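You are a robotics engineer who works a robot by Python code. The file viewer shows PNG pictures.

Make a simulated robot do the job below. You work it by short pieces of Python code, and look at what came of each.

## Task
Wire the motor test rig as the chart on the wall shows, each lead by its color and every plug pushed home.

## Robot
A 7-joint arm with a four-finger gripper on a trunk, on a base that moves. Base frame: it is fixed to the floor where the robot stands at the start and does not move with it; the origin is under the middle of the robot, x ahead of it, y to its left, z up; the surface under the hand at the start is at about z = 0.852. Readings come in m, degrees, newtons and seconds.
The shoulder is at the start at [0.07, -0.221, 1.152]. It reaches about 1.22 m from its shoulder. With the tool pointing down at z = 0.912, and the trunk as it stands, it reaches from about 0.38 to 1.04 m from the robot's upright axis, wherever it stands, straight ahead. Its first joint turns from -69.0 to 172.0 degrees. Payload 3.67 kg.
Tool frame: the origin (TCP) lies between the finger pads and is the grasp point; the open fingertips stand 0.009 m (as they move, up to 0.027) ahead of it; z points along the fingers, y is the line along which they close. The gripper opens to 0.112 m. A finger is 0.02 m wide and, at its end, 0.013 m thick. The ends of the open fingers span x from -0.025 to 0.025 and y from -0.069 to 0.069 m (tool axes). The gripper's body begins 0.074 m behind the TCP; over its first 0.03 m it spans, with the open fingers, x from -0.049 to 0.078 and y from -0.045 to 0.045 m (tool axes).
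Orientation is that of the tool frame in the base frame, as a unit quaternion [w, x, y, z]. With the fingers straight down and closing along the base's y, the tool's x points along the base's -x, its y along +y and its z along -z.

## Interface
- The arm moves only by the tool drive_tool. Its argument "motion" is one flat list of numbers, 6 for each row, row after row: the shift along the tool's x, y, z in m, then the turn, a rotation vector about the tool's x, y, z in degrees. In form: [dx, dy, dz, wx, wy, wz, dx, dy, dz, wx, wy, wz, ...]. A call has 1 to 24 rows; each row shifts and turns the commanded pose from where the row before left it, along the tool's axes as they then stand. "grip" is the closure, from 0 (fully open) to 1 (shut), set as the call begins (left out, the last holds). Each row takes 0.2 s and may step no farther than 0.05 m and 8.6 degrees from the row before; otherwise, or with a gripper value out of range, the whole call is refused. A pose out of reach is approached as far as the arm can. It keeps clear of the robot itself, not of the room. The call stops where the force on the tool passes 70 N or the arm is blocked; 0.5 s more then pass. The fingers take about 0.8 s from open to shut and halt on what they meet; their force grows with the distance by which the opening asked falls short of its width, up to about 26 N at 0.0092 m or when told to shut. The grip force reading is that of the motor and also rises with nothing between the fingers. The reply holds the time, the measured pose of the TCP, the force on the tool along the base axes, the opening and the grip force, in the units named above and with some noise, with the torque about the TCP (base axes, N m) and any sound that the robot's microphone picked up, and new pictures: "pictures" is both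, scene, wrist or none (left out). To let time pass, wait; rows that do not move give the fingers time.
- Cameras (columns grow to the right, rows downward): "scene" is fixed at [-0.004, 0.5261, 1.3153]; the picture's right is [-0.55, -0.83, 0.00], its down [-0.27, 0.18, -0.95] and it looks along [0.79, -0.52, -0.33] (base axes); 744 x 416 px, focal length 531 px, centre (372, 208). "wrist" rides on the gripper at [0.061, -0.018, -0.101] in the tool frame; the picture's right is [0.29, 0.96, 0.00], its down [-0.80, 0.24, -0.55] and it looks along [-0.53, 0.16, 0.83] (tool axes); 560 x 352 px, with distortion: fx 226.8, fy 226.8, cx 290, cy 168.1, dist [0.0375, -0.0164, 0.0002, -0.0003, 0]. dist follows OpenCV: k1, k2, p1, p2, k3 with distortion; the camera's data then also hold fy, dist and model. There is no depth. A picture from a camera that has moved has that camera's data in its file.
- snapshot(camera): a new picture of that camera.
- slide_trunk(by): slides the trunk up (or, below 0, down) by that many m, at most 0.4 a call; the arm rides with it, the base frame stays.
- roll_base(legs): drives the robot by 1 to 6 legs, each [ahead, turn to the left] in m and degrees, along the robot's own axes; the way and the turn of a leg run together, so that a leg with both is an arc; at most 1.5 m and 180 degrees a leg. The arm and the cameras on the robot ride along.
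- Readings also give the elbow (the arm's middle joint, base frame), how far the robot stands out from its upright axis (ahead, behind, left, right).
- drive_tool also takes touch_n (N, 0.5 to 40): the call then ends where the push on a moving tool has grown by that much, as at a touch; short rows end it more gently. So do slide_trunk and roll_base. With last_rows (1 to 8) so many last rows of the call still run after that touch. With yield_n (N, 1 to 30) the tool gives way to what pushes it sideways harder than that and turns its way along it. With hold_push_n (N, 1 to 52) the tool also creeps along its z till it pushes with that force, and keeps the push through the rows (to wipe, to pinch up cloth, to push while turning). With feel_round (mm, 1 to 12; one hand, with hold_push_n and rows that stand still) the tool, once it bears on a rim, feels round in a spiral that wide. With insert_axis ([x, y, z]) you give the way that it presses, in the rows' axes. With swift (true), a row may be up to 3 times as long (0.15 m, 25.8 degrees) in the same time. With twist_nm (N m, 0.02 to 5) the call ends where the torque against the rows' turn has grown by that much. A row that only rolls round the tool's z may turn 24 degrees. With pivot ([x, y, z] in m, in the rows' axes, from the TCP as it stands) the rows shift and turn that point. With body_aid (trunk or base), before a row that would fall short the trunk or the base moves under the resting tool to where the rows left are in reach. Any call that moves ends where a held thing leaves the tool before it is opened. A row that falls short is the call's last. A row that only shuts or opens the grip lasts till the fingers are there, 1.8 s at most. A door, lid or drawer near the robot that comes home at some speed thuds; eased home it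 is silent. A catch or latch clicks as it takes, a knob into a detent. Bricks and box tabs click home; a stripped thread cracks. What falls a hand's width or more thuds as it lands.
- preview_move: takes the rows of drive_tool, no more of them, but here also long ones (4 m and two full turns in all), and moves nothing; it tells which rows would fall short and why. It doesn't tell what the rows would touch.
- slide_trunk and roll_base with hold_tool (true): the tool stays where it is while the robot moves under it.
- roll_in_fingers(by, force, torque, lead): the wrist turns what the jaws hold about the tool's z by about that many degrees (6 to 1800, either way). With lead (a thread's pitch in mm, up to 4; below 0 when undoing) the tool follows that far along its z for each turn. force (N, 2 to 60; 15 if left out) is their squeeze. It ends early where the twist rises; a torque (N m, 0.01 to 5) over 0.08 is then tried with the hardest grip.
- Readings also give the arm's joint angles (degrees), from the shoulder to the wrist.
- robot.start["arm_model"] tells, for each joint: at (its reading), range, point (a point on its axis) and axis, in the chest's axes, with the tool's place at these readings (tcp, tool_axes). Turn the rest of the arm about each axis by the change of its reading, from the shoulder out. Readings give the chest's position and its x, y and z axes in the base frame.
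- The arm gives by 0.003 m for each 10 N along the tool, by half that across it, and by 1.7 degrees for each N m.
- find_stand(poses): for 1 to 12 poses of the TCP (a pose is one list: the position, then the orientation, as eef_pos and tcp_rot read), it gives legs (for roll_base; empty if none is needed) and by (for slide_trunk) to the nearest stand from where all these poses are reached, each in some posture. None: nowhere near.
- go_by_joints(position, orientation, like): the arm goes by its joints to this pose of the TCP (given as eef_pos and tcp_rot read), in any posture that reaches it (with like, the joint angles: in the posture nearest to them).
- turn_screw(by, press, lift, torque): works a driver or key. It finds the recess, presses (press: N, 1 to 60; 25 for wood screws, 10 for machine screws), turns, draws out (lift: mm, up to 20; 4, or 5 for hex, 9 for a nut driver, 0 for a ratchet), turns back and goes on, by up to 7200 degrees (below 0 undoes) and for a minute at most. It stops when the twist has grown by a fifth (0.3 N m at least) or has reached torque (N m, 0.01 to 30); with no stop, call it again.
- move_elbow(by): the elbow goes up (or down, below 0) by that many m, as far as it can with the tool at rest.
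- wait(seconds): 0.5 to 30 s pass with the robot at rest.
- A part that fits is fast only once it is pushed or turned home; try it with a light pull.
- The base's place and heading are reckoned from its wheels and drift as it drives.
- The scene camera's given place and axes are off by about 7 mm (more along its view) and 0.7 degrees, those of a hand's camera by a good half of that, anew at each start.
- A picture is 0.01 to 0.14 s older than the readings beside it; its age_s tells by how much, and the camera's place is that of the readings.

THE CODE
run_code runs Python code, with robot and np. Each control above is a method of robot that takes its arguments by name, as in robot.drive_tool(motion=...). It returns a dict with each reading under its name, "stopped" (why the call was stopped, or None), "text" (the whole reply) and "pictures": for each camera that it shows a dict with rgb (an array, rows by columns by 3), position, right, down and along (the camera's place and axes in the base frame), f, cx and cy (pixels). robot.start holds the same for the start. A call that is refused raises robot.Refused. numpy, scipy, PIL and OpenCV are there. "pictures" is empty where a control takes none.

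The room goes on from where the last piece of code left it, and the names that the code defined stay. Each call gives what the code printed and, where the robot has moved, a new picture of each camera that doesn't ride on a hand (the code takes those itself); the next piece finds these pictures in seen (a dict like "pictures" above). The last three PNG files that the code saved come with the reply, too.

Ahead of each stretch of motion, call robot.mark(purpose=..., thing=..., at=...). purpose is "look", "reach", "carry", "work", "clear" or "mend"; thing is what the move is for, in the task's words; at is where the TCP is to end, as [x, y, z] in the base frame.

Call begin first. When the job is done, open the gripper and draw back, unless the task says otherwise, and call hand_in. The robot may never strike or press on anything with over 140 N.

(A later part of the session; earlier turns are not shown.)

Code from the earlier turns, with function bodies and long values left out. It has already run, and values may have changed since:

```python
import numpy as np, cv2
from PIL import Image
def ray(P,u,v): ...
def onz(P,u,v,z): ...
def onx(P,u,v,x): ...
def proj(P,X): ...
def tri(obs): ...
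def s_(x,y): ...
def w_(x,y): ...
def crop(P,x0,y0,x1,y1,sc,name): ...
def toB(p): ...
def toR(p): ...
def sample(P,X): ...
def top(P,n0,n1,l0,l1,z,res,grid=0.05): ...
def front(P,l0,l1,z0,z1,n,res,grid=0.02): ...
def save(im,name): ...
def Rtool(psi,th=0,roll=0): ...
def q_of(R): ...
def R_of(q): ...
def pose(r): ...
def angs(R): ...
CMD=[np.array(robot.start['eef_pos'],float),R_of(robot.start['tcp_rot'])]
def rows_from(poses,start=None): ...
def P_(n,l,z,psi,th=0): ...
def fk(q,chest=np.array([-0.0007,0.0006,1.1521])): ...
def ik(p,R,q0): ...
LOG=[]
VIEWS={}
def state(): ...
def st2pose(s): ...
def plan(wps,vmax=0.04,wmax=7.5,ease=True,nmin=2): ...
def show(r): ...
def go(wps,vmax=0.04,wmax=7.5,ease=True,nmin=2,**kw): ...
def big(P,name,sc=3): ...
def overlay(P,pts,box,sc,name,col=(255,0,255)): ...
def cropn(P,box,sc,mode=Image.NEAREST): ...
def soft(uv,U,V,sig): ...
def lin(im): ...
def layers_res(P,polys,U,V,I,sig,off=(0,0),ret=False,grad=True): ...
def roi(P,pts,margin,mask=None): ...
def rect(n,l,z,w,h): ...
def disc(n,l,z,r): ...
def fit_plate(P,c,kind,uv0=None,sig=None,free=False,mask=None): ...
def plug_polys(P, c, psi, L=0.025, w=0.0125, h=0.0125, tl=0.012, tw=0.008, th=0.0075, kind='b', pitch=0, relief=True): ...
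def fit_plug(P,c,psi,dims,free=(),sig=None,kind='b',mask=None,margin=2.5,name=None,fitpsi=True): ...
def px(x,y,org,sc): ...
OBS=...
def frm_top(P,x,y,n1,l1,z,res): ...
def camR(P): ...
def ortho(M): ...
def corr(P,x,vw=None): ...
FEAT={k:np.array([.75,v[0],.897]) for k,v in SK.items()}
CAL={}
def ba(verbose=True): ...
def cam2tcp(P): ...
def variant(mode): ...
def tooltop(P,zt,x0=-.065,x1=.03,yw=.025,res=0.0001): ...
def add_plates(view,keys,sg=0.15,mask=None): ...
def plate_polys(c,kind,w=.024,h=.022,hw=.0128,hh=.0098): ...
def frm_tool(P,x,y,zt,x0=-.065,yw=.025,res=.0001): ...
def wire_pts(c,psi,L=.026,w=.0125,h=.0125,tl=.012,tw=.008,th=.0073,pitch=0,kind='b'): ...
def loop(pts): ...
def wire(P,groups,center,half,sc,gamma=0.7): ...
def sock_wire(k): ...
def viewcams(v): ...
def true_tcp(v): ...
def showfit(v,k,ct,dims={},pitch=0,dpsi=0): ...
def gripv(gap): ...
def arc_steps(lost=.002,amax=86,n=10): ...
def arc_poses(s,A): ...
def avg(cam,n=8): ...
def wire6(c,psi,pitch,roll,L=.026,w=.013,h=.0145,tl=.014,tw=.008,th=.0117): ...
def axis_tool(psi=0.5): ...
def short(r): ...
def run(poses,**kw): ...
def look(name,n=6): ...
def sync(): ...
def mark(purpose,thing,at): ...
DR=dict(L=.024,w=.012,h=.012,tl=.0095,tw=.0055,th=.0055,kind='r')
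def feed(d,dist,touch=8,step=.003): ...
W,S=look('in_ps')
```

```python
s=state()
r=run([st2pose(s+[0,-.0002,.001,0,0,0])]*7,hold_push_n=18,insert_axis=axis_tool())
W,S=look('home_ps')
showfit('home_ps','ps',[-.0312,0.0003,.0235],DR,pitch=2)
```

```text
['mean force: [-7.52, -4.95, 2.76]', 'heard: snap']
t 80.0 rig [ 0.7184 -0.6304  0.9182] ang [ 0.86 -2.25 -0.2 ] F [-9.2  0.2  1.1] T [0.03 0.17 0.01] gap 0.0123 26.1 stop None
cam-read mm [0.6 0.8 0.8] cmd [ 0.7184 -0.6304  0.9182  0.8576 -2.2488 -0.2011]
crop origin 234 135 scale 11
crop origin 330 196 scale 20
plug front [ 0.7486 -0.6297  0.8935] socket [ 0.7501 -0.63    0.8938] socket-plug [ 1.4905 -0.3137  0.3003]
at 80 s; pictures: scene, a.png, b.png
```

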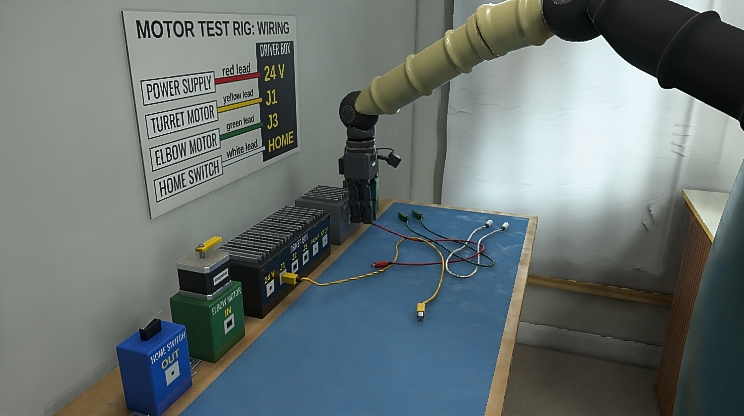

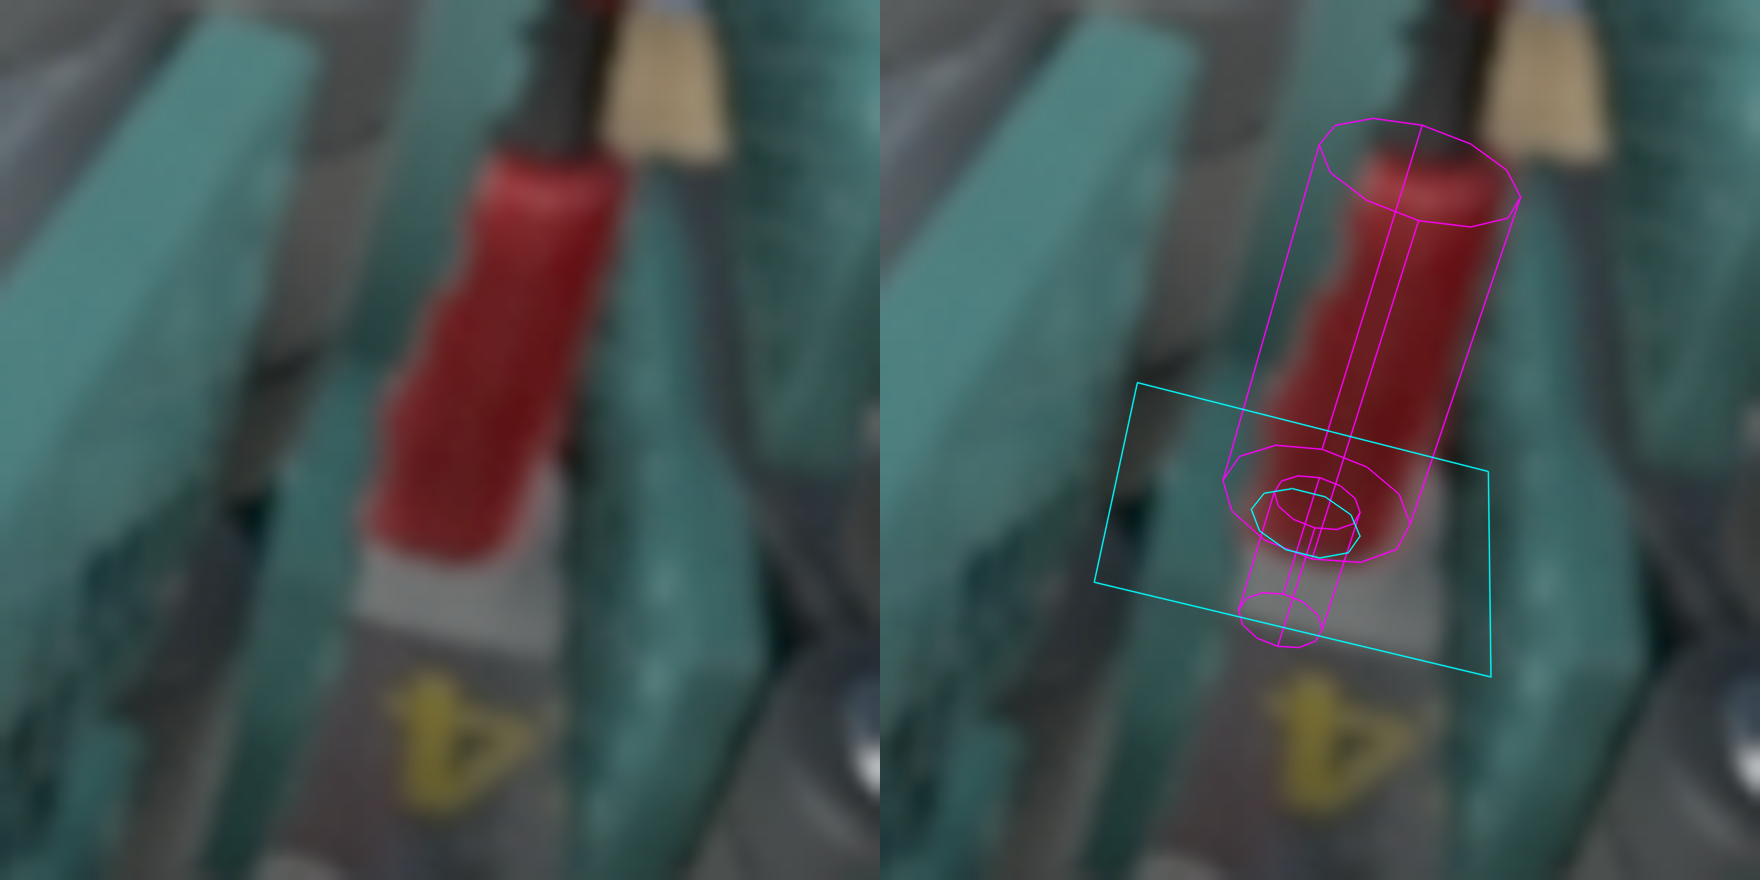

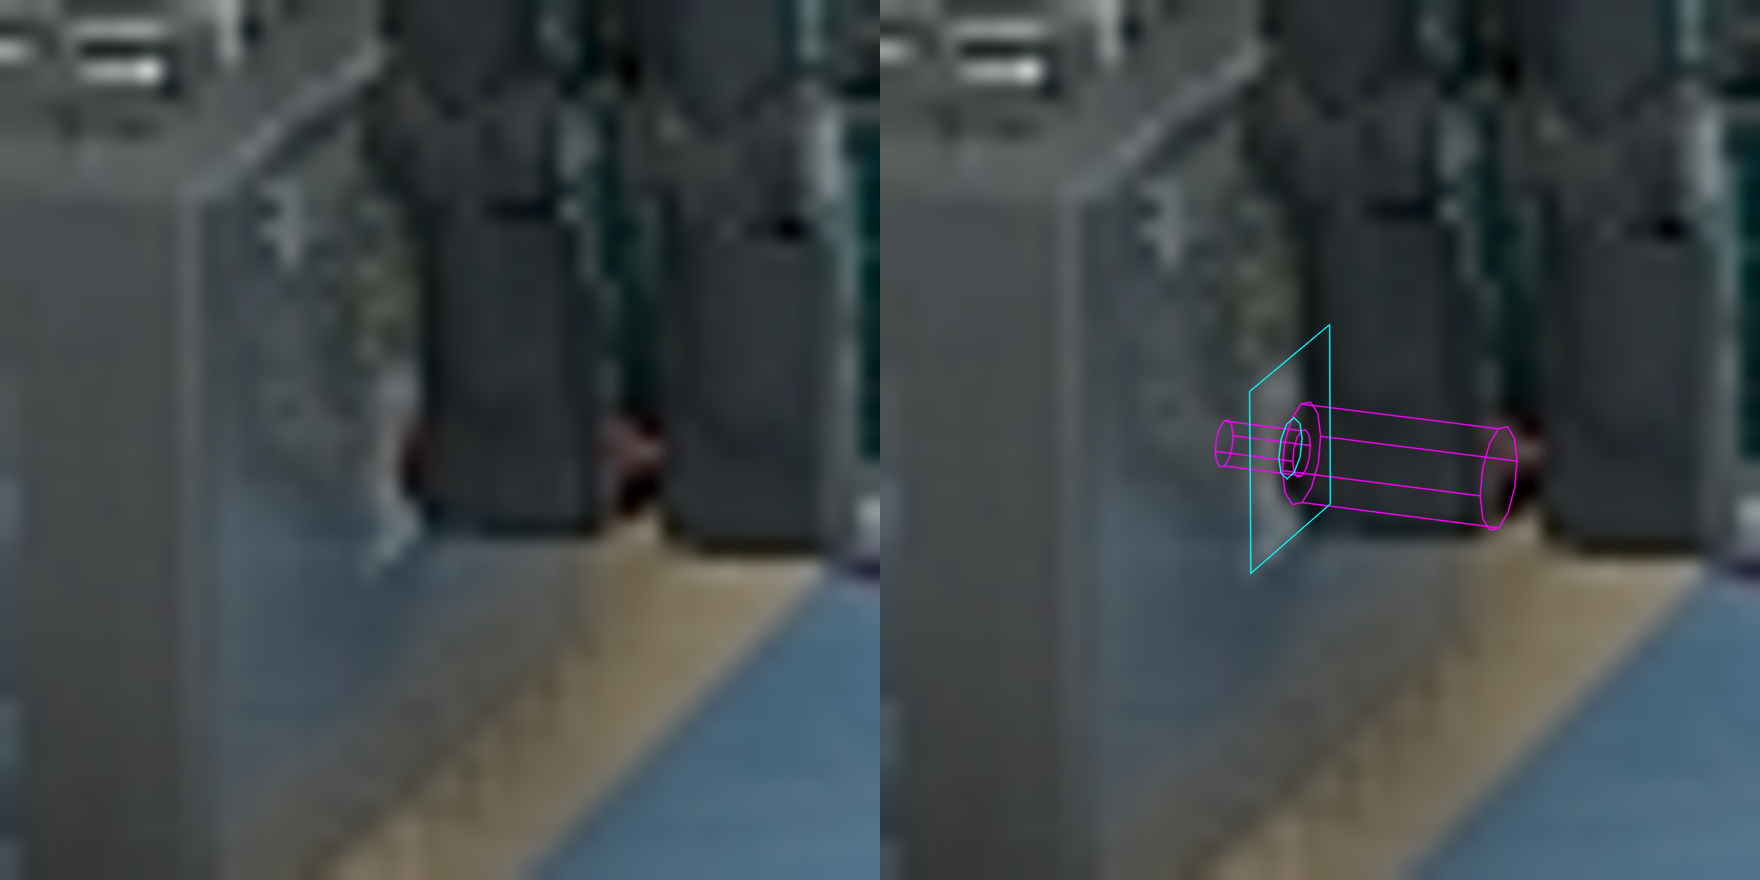

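```python
def Fn(r): return toR(r['ft_force'])[0]
def seat_check(tag,F=17,pull=2.5):
    v=[]
    if -Fn(LOG[-1])<F-3:
        r=run([tuple(CMD)]*4,hold_push_n=F,insert_axis=axis_tool())
    look('push_'+tag,4); r=LOG[-1]; f=toR(r['ft_force']); s=state()
    back=(-f[0]+pull)/2800
    r=run([st2pose(s+[-back*.6,0,0,0,0,0]),st2pose(s+[-back,f[1]/8000,0,0,0,0]),st2pose(s+[-back,f[1]/8000,0,0,0,0])])
    look('pull_'+tag,4)
    save(np.hstack([cropn(VIEWS[v+tag][0],(245,160,305,215),10,Image.BICUBIC) for v in ['home_','push_','pull_']]),'a.png')
seat_check('ps')
S=corr(VIEWS['pull_ps'][1],CAL['xs'])
save(top(S,0.33,0.78,-0.92,-0.2,0.857,0.0004),'b.png')
Wp=viewcams('pre_ps')[0]; save(top(Wp,0.57,0.69,-0.57,-0.44,0.859,0.0001,0.01),'c.png')
```

```text
['mean force: [-10.7, -6.28, 3.49]']
t 80.9 rig [ 0.7211 -0.6307  0.9193] ang [ 0.71 -2.46 -0.13] F [-15.9   2.    3.7] T [0.01 0.23 0.02] gap 0.0123 25.5 stop None
cam-read mm [-2.4 -0.4 -0.3] cmd [ 0.7211 -0.6307  0.9193  0.711  -2.464  -0.1301]
[]
t 81.6 rig [ 0.7208 -0.6304  0.9188] ang [ 0.71 -1.92 -0.31] F [ 0.8 -2.1  2.9] T [-0.1  -0.06 -0.12] gap 0.0123 25.8 stop None
cam-read mm [-1.2  0.1  1.2] cmd [ 0.7146 -0.6304  0.9193  0.711  -2.4639 -0.1301]
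at 82 s; pictures: scene, a.png, b.png, c.png
```

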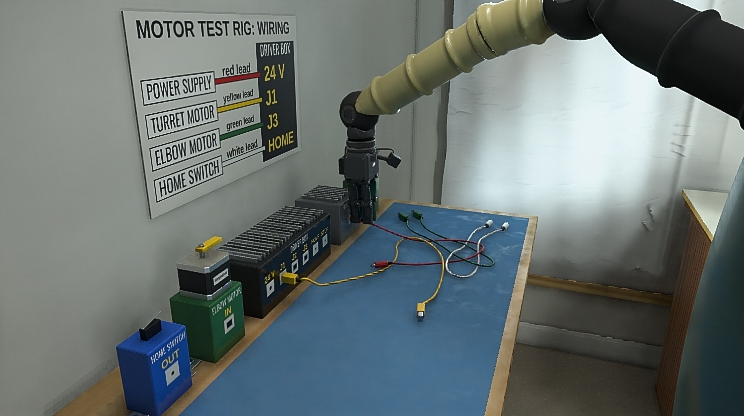

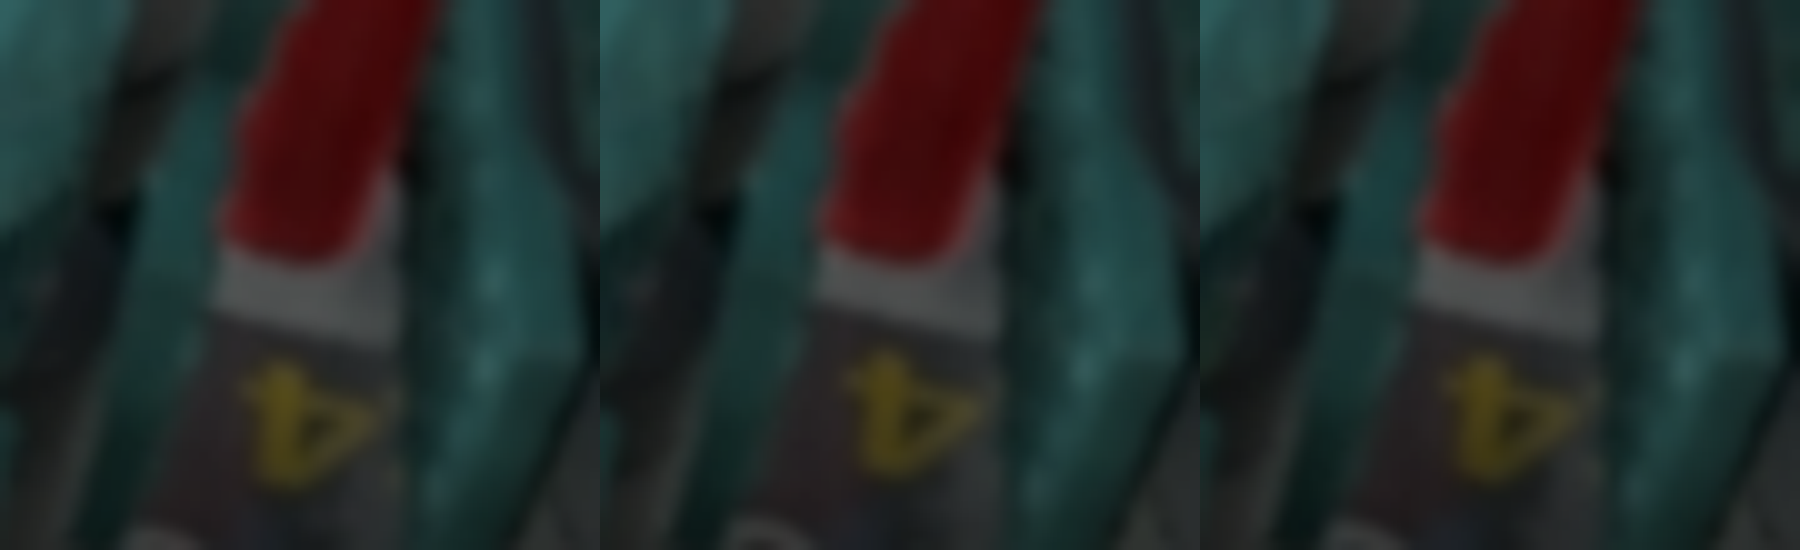

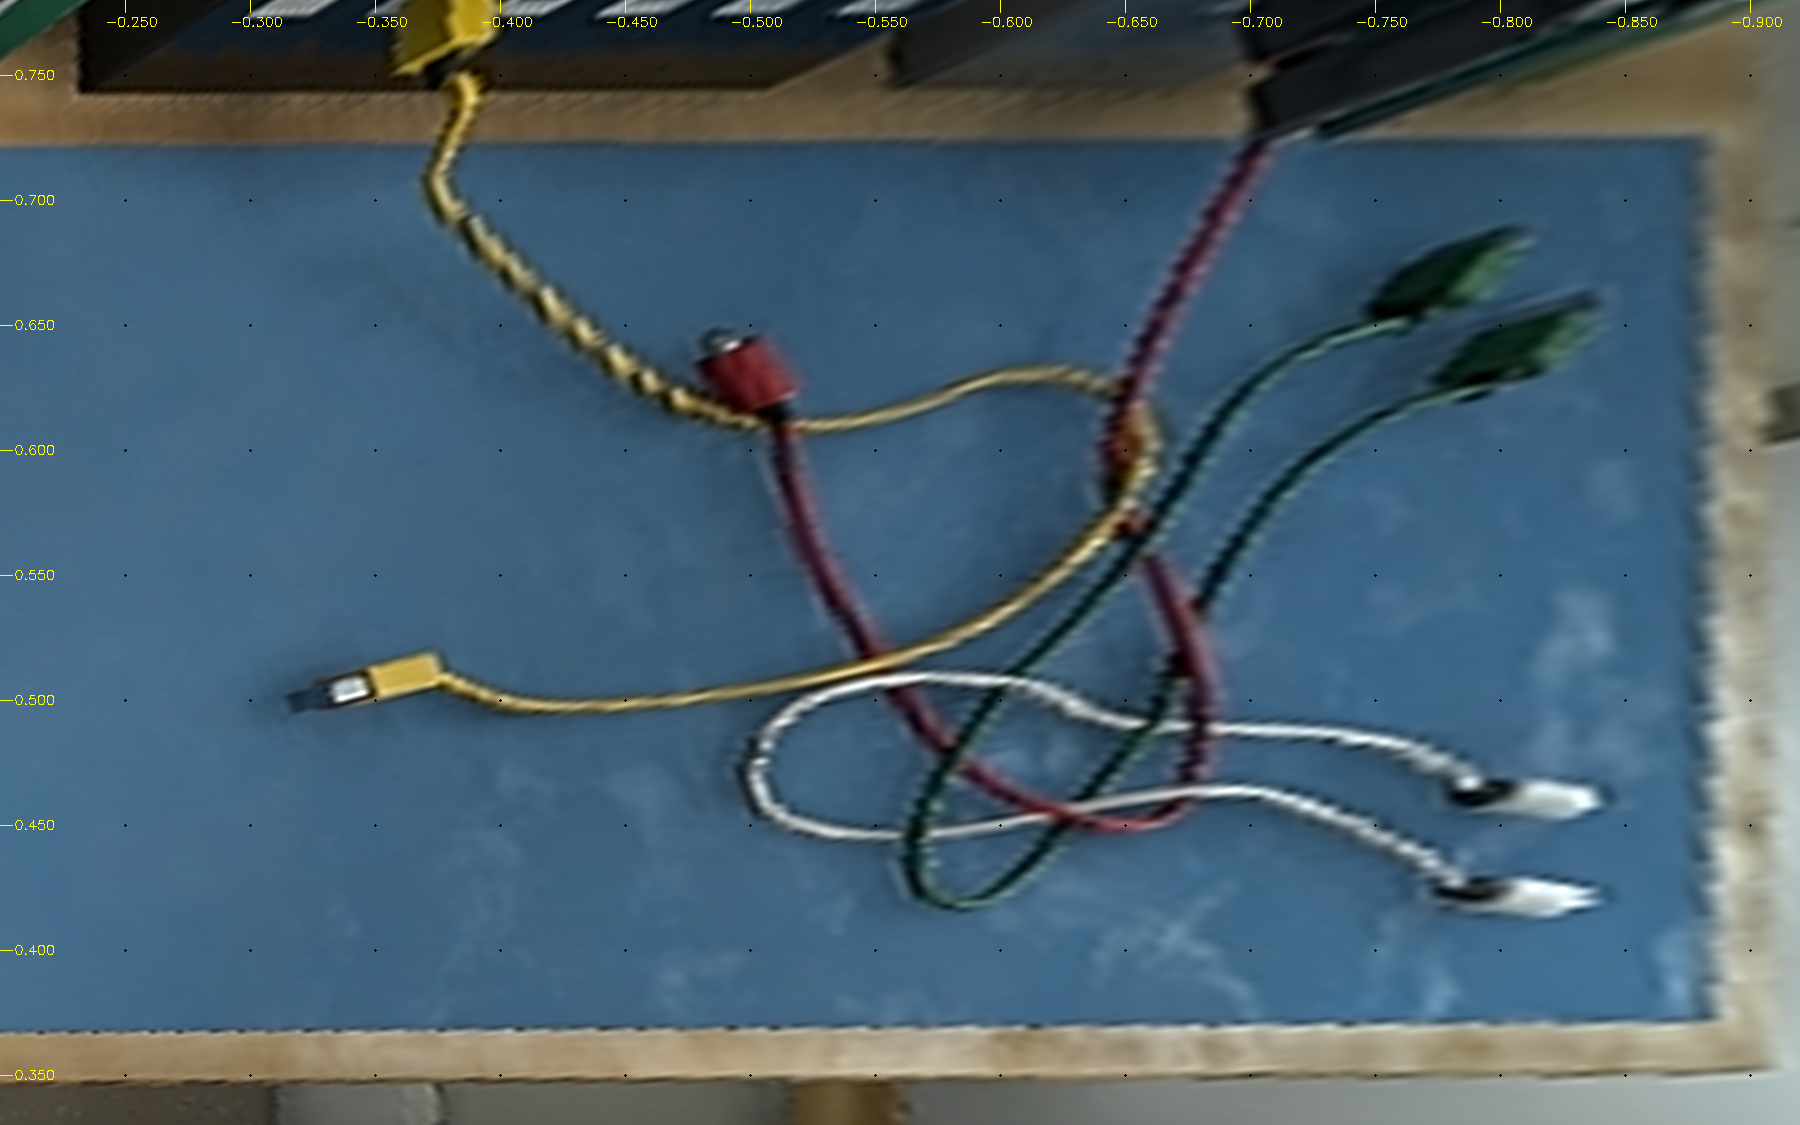

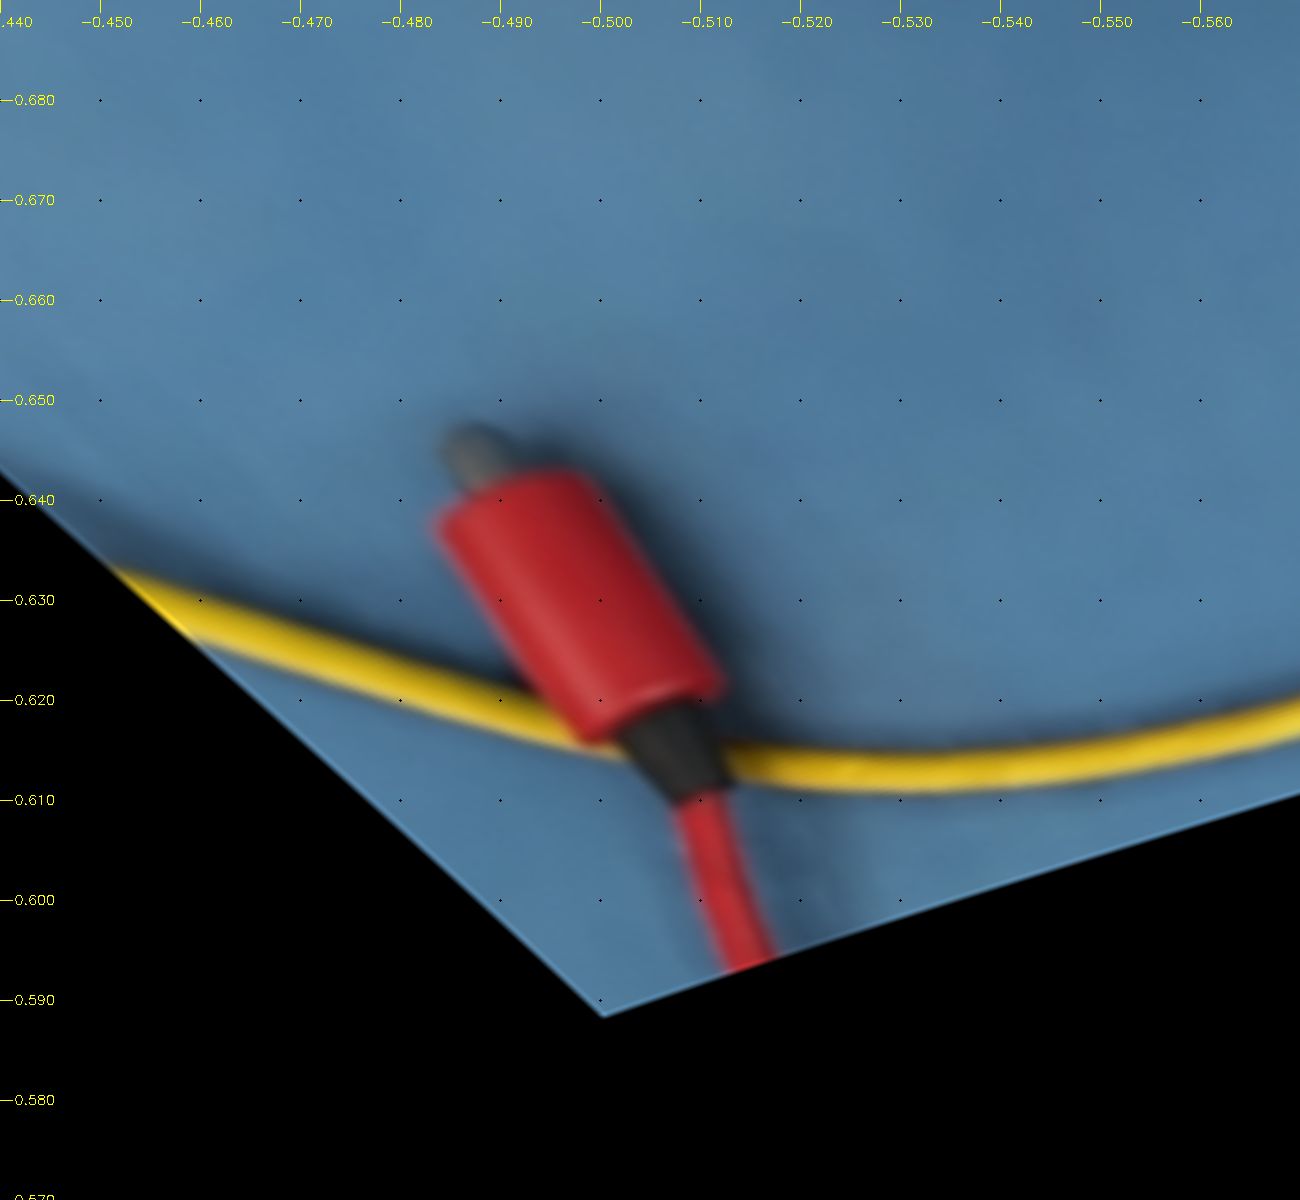

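```python
def release(thing,gap=.028):
    sync(); s=state()
    mark('clear',thing,s[:3]+[-.007,0,.024])
    return run([st2pose(s+[0,0,.0003,0,0,0]),st2pose(s+[-.001,0,.006,0,0,0]),st2pose(s+[-.006,0,.024,0,-s[4]*.3,0])],grip=gripv(gap))
r=release('red plug in power supply')
mark('reach','red lead, second plug',[.613,-.508,.885])
r=go([[.685,-.60,.962,8,-1],[.63,-.525,.95,26,-3],[.612,-.509,.92,31,-4]])
W,S=look('pre_r1'); big(W,'w.png')
c=np.array([.6385,-.4925,.8585])
G=[(wire_pts(c,31,pitch=-7,**DR),(255,0,255))]
save(wire(W,G,c-[.008,.004,0],34,13),'a.png'); save(wire(S,G,c-[.008,.004,0],20,22),'b.png')
```

```text
[]
t 83.5 rig [ 0.7125 -0.6314  0.9427] ang [ 0.6  -1.49 -0.1 ] F [0.3 0.7 0.6] T [0.01 0.   0.01] gap 0.0273 0.1 stop None
[]
t 85.2 rig [ 0.6081 -0.5106  0.9199] ang [31.03 -4.04  0.37] F [ 0.4 -0.3 -0.5] T [-0.01  0.01 -0.05] gap 0.0273 0.0 stop None
cam-read mm [ 0.2  1.5 -0.6] cmd [ 0.612 -0.509  0.92  31.    -4.    -0.   ]
crop origin 241 119 scale 13
crop origin 359 243 scale 22
at 85 s; pictures: scene, w.png, a.png, b.png
```

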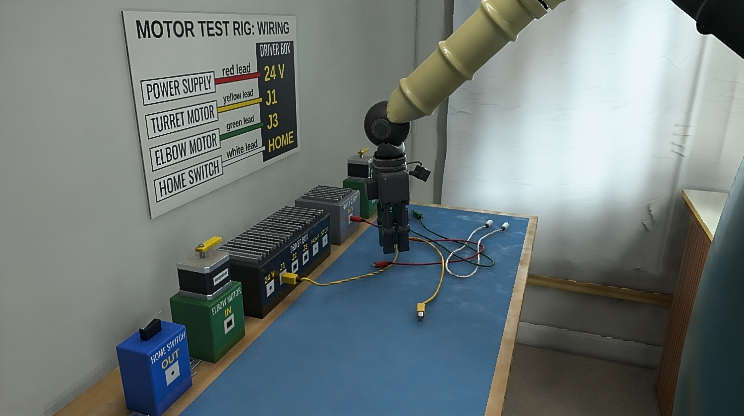

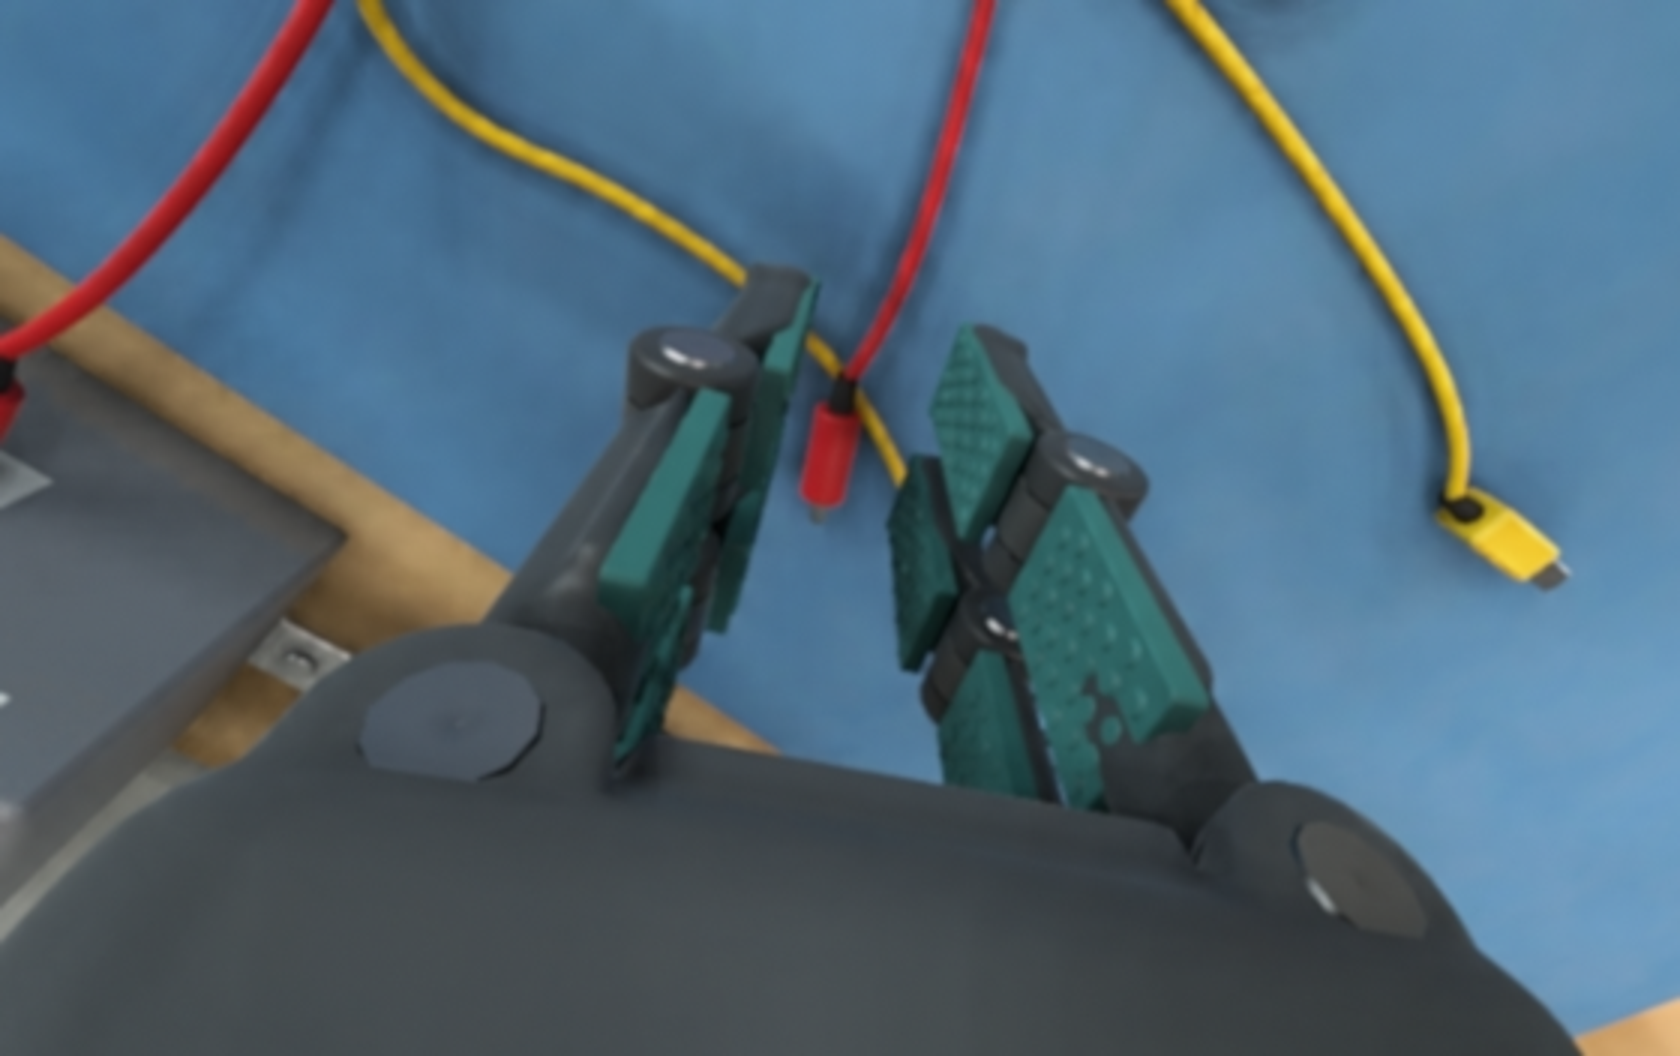

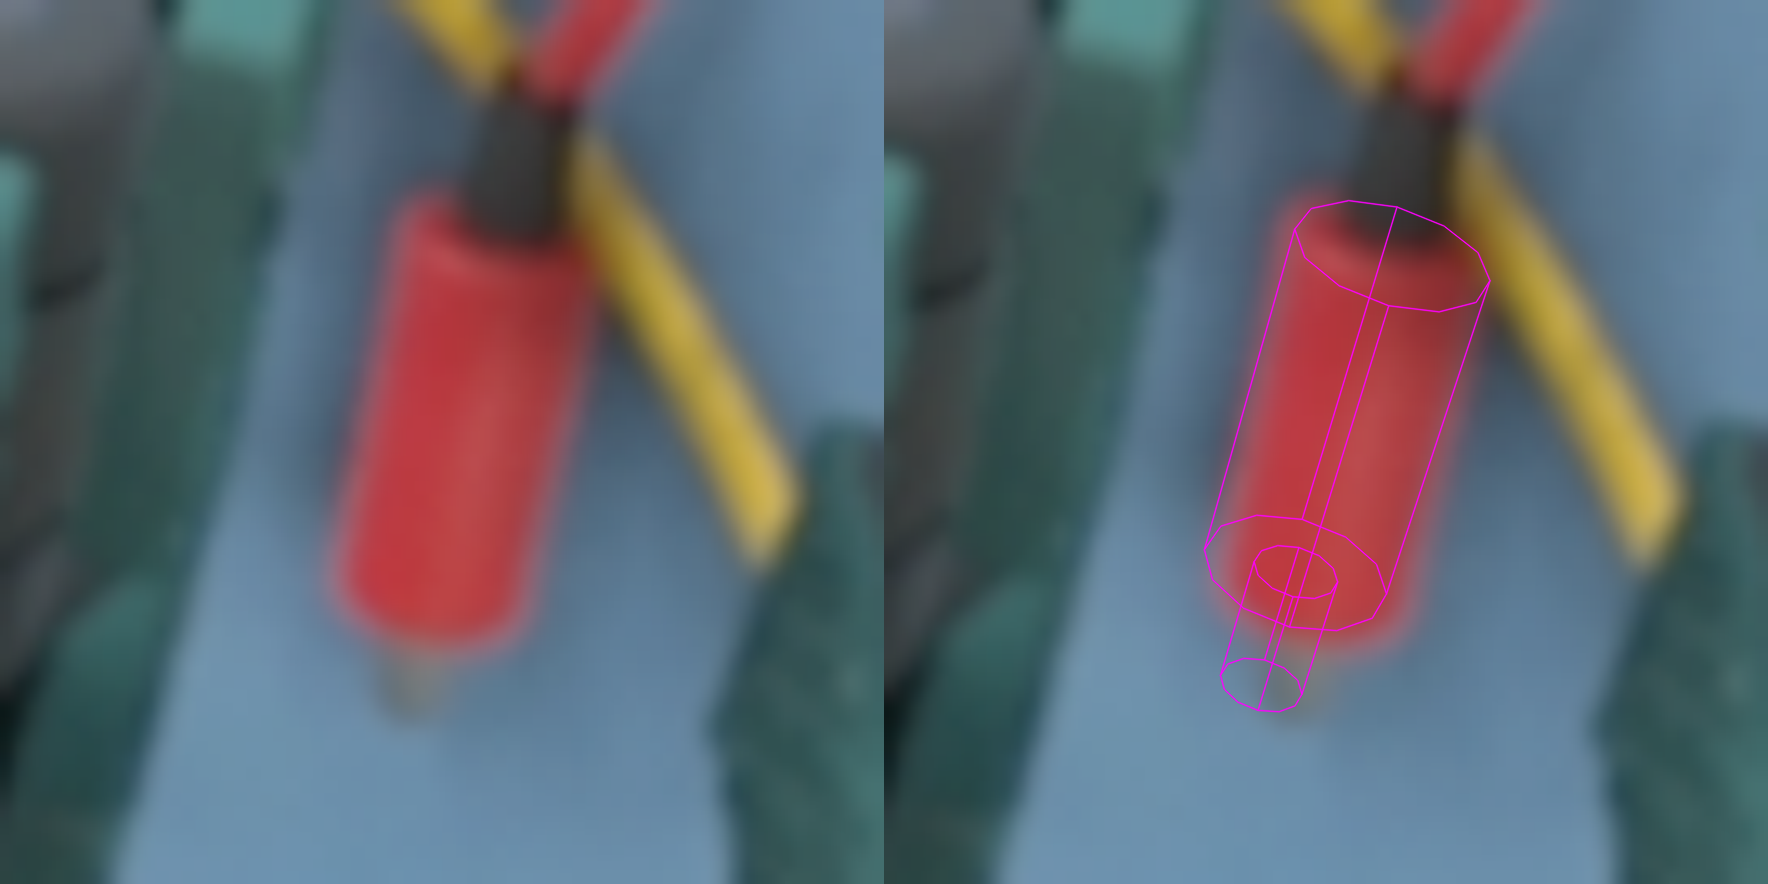

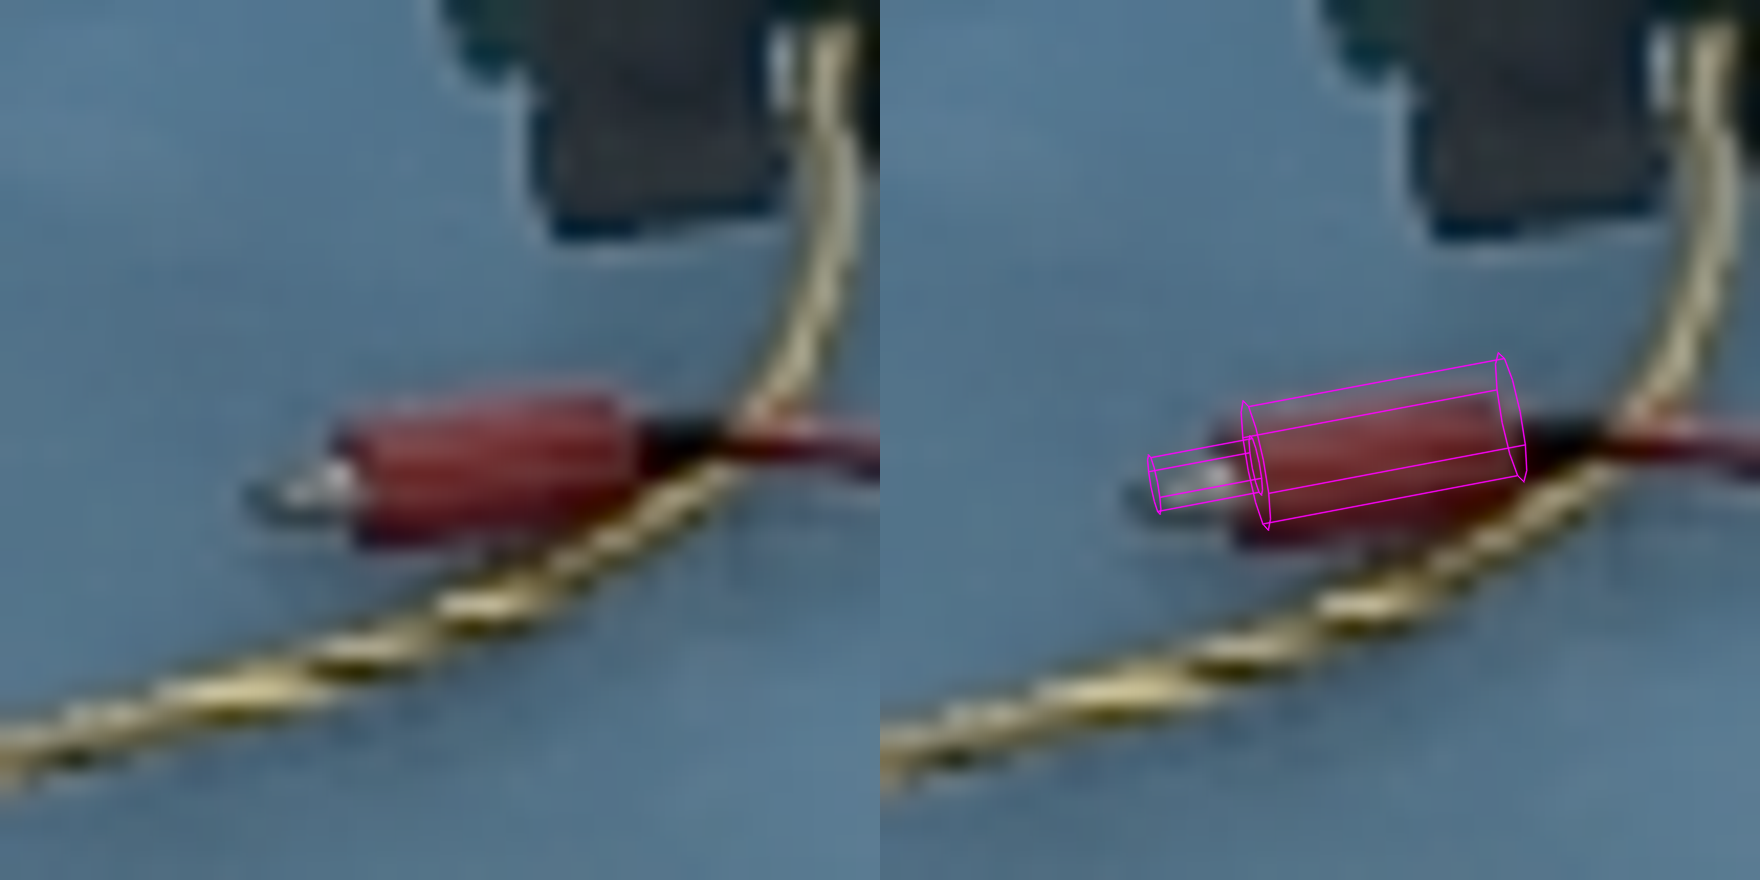

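```python
sync()
r=go([[.613,-.5085,.902,34,-3.3],[.614,-.5078,.8836,35,-3]],vmax=.015)
r=run([tuple(CMD)],grip=1.0)
W,S=look('grip_r1'); big(W,'w.png')
showfit('grip_r1',None,[-.031,0.0003,.0235],DR,pitch=2)
```

```text
[]
t 86.4 rig [ 0.6132 -0.5071  0.8849] ang [34.83 -2.84 -0.21] F [-0.1 -0.5  0.1] T [ 0.01 -0.01  0.  ] gap 0.0273 0.3 stop None
['mean force: [0.2, 0.2, 0.47]']
t 87.2 rig [ 0.614  -0.5069  0.8852] ang [34.92 -2.75 -0.28] F [-0.1 -0.6  0. ] T [-0.01 -0.03 -0.01] gap 0.012 25.7 stop None
cam-read mm [0.3 0.2 1.5] cmd [ 0.614  -0.5078  0.8836 35.     -3.     -0.    ]
crop origin 237 136 scale 11
crop origin 355 241 scale 20
at 87 s; pictures: scene, w.png, a.png, b.png
```

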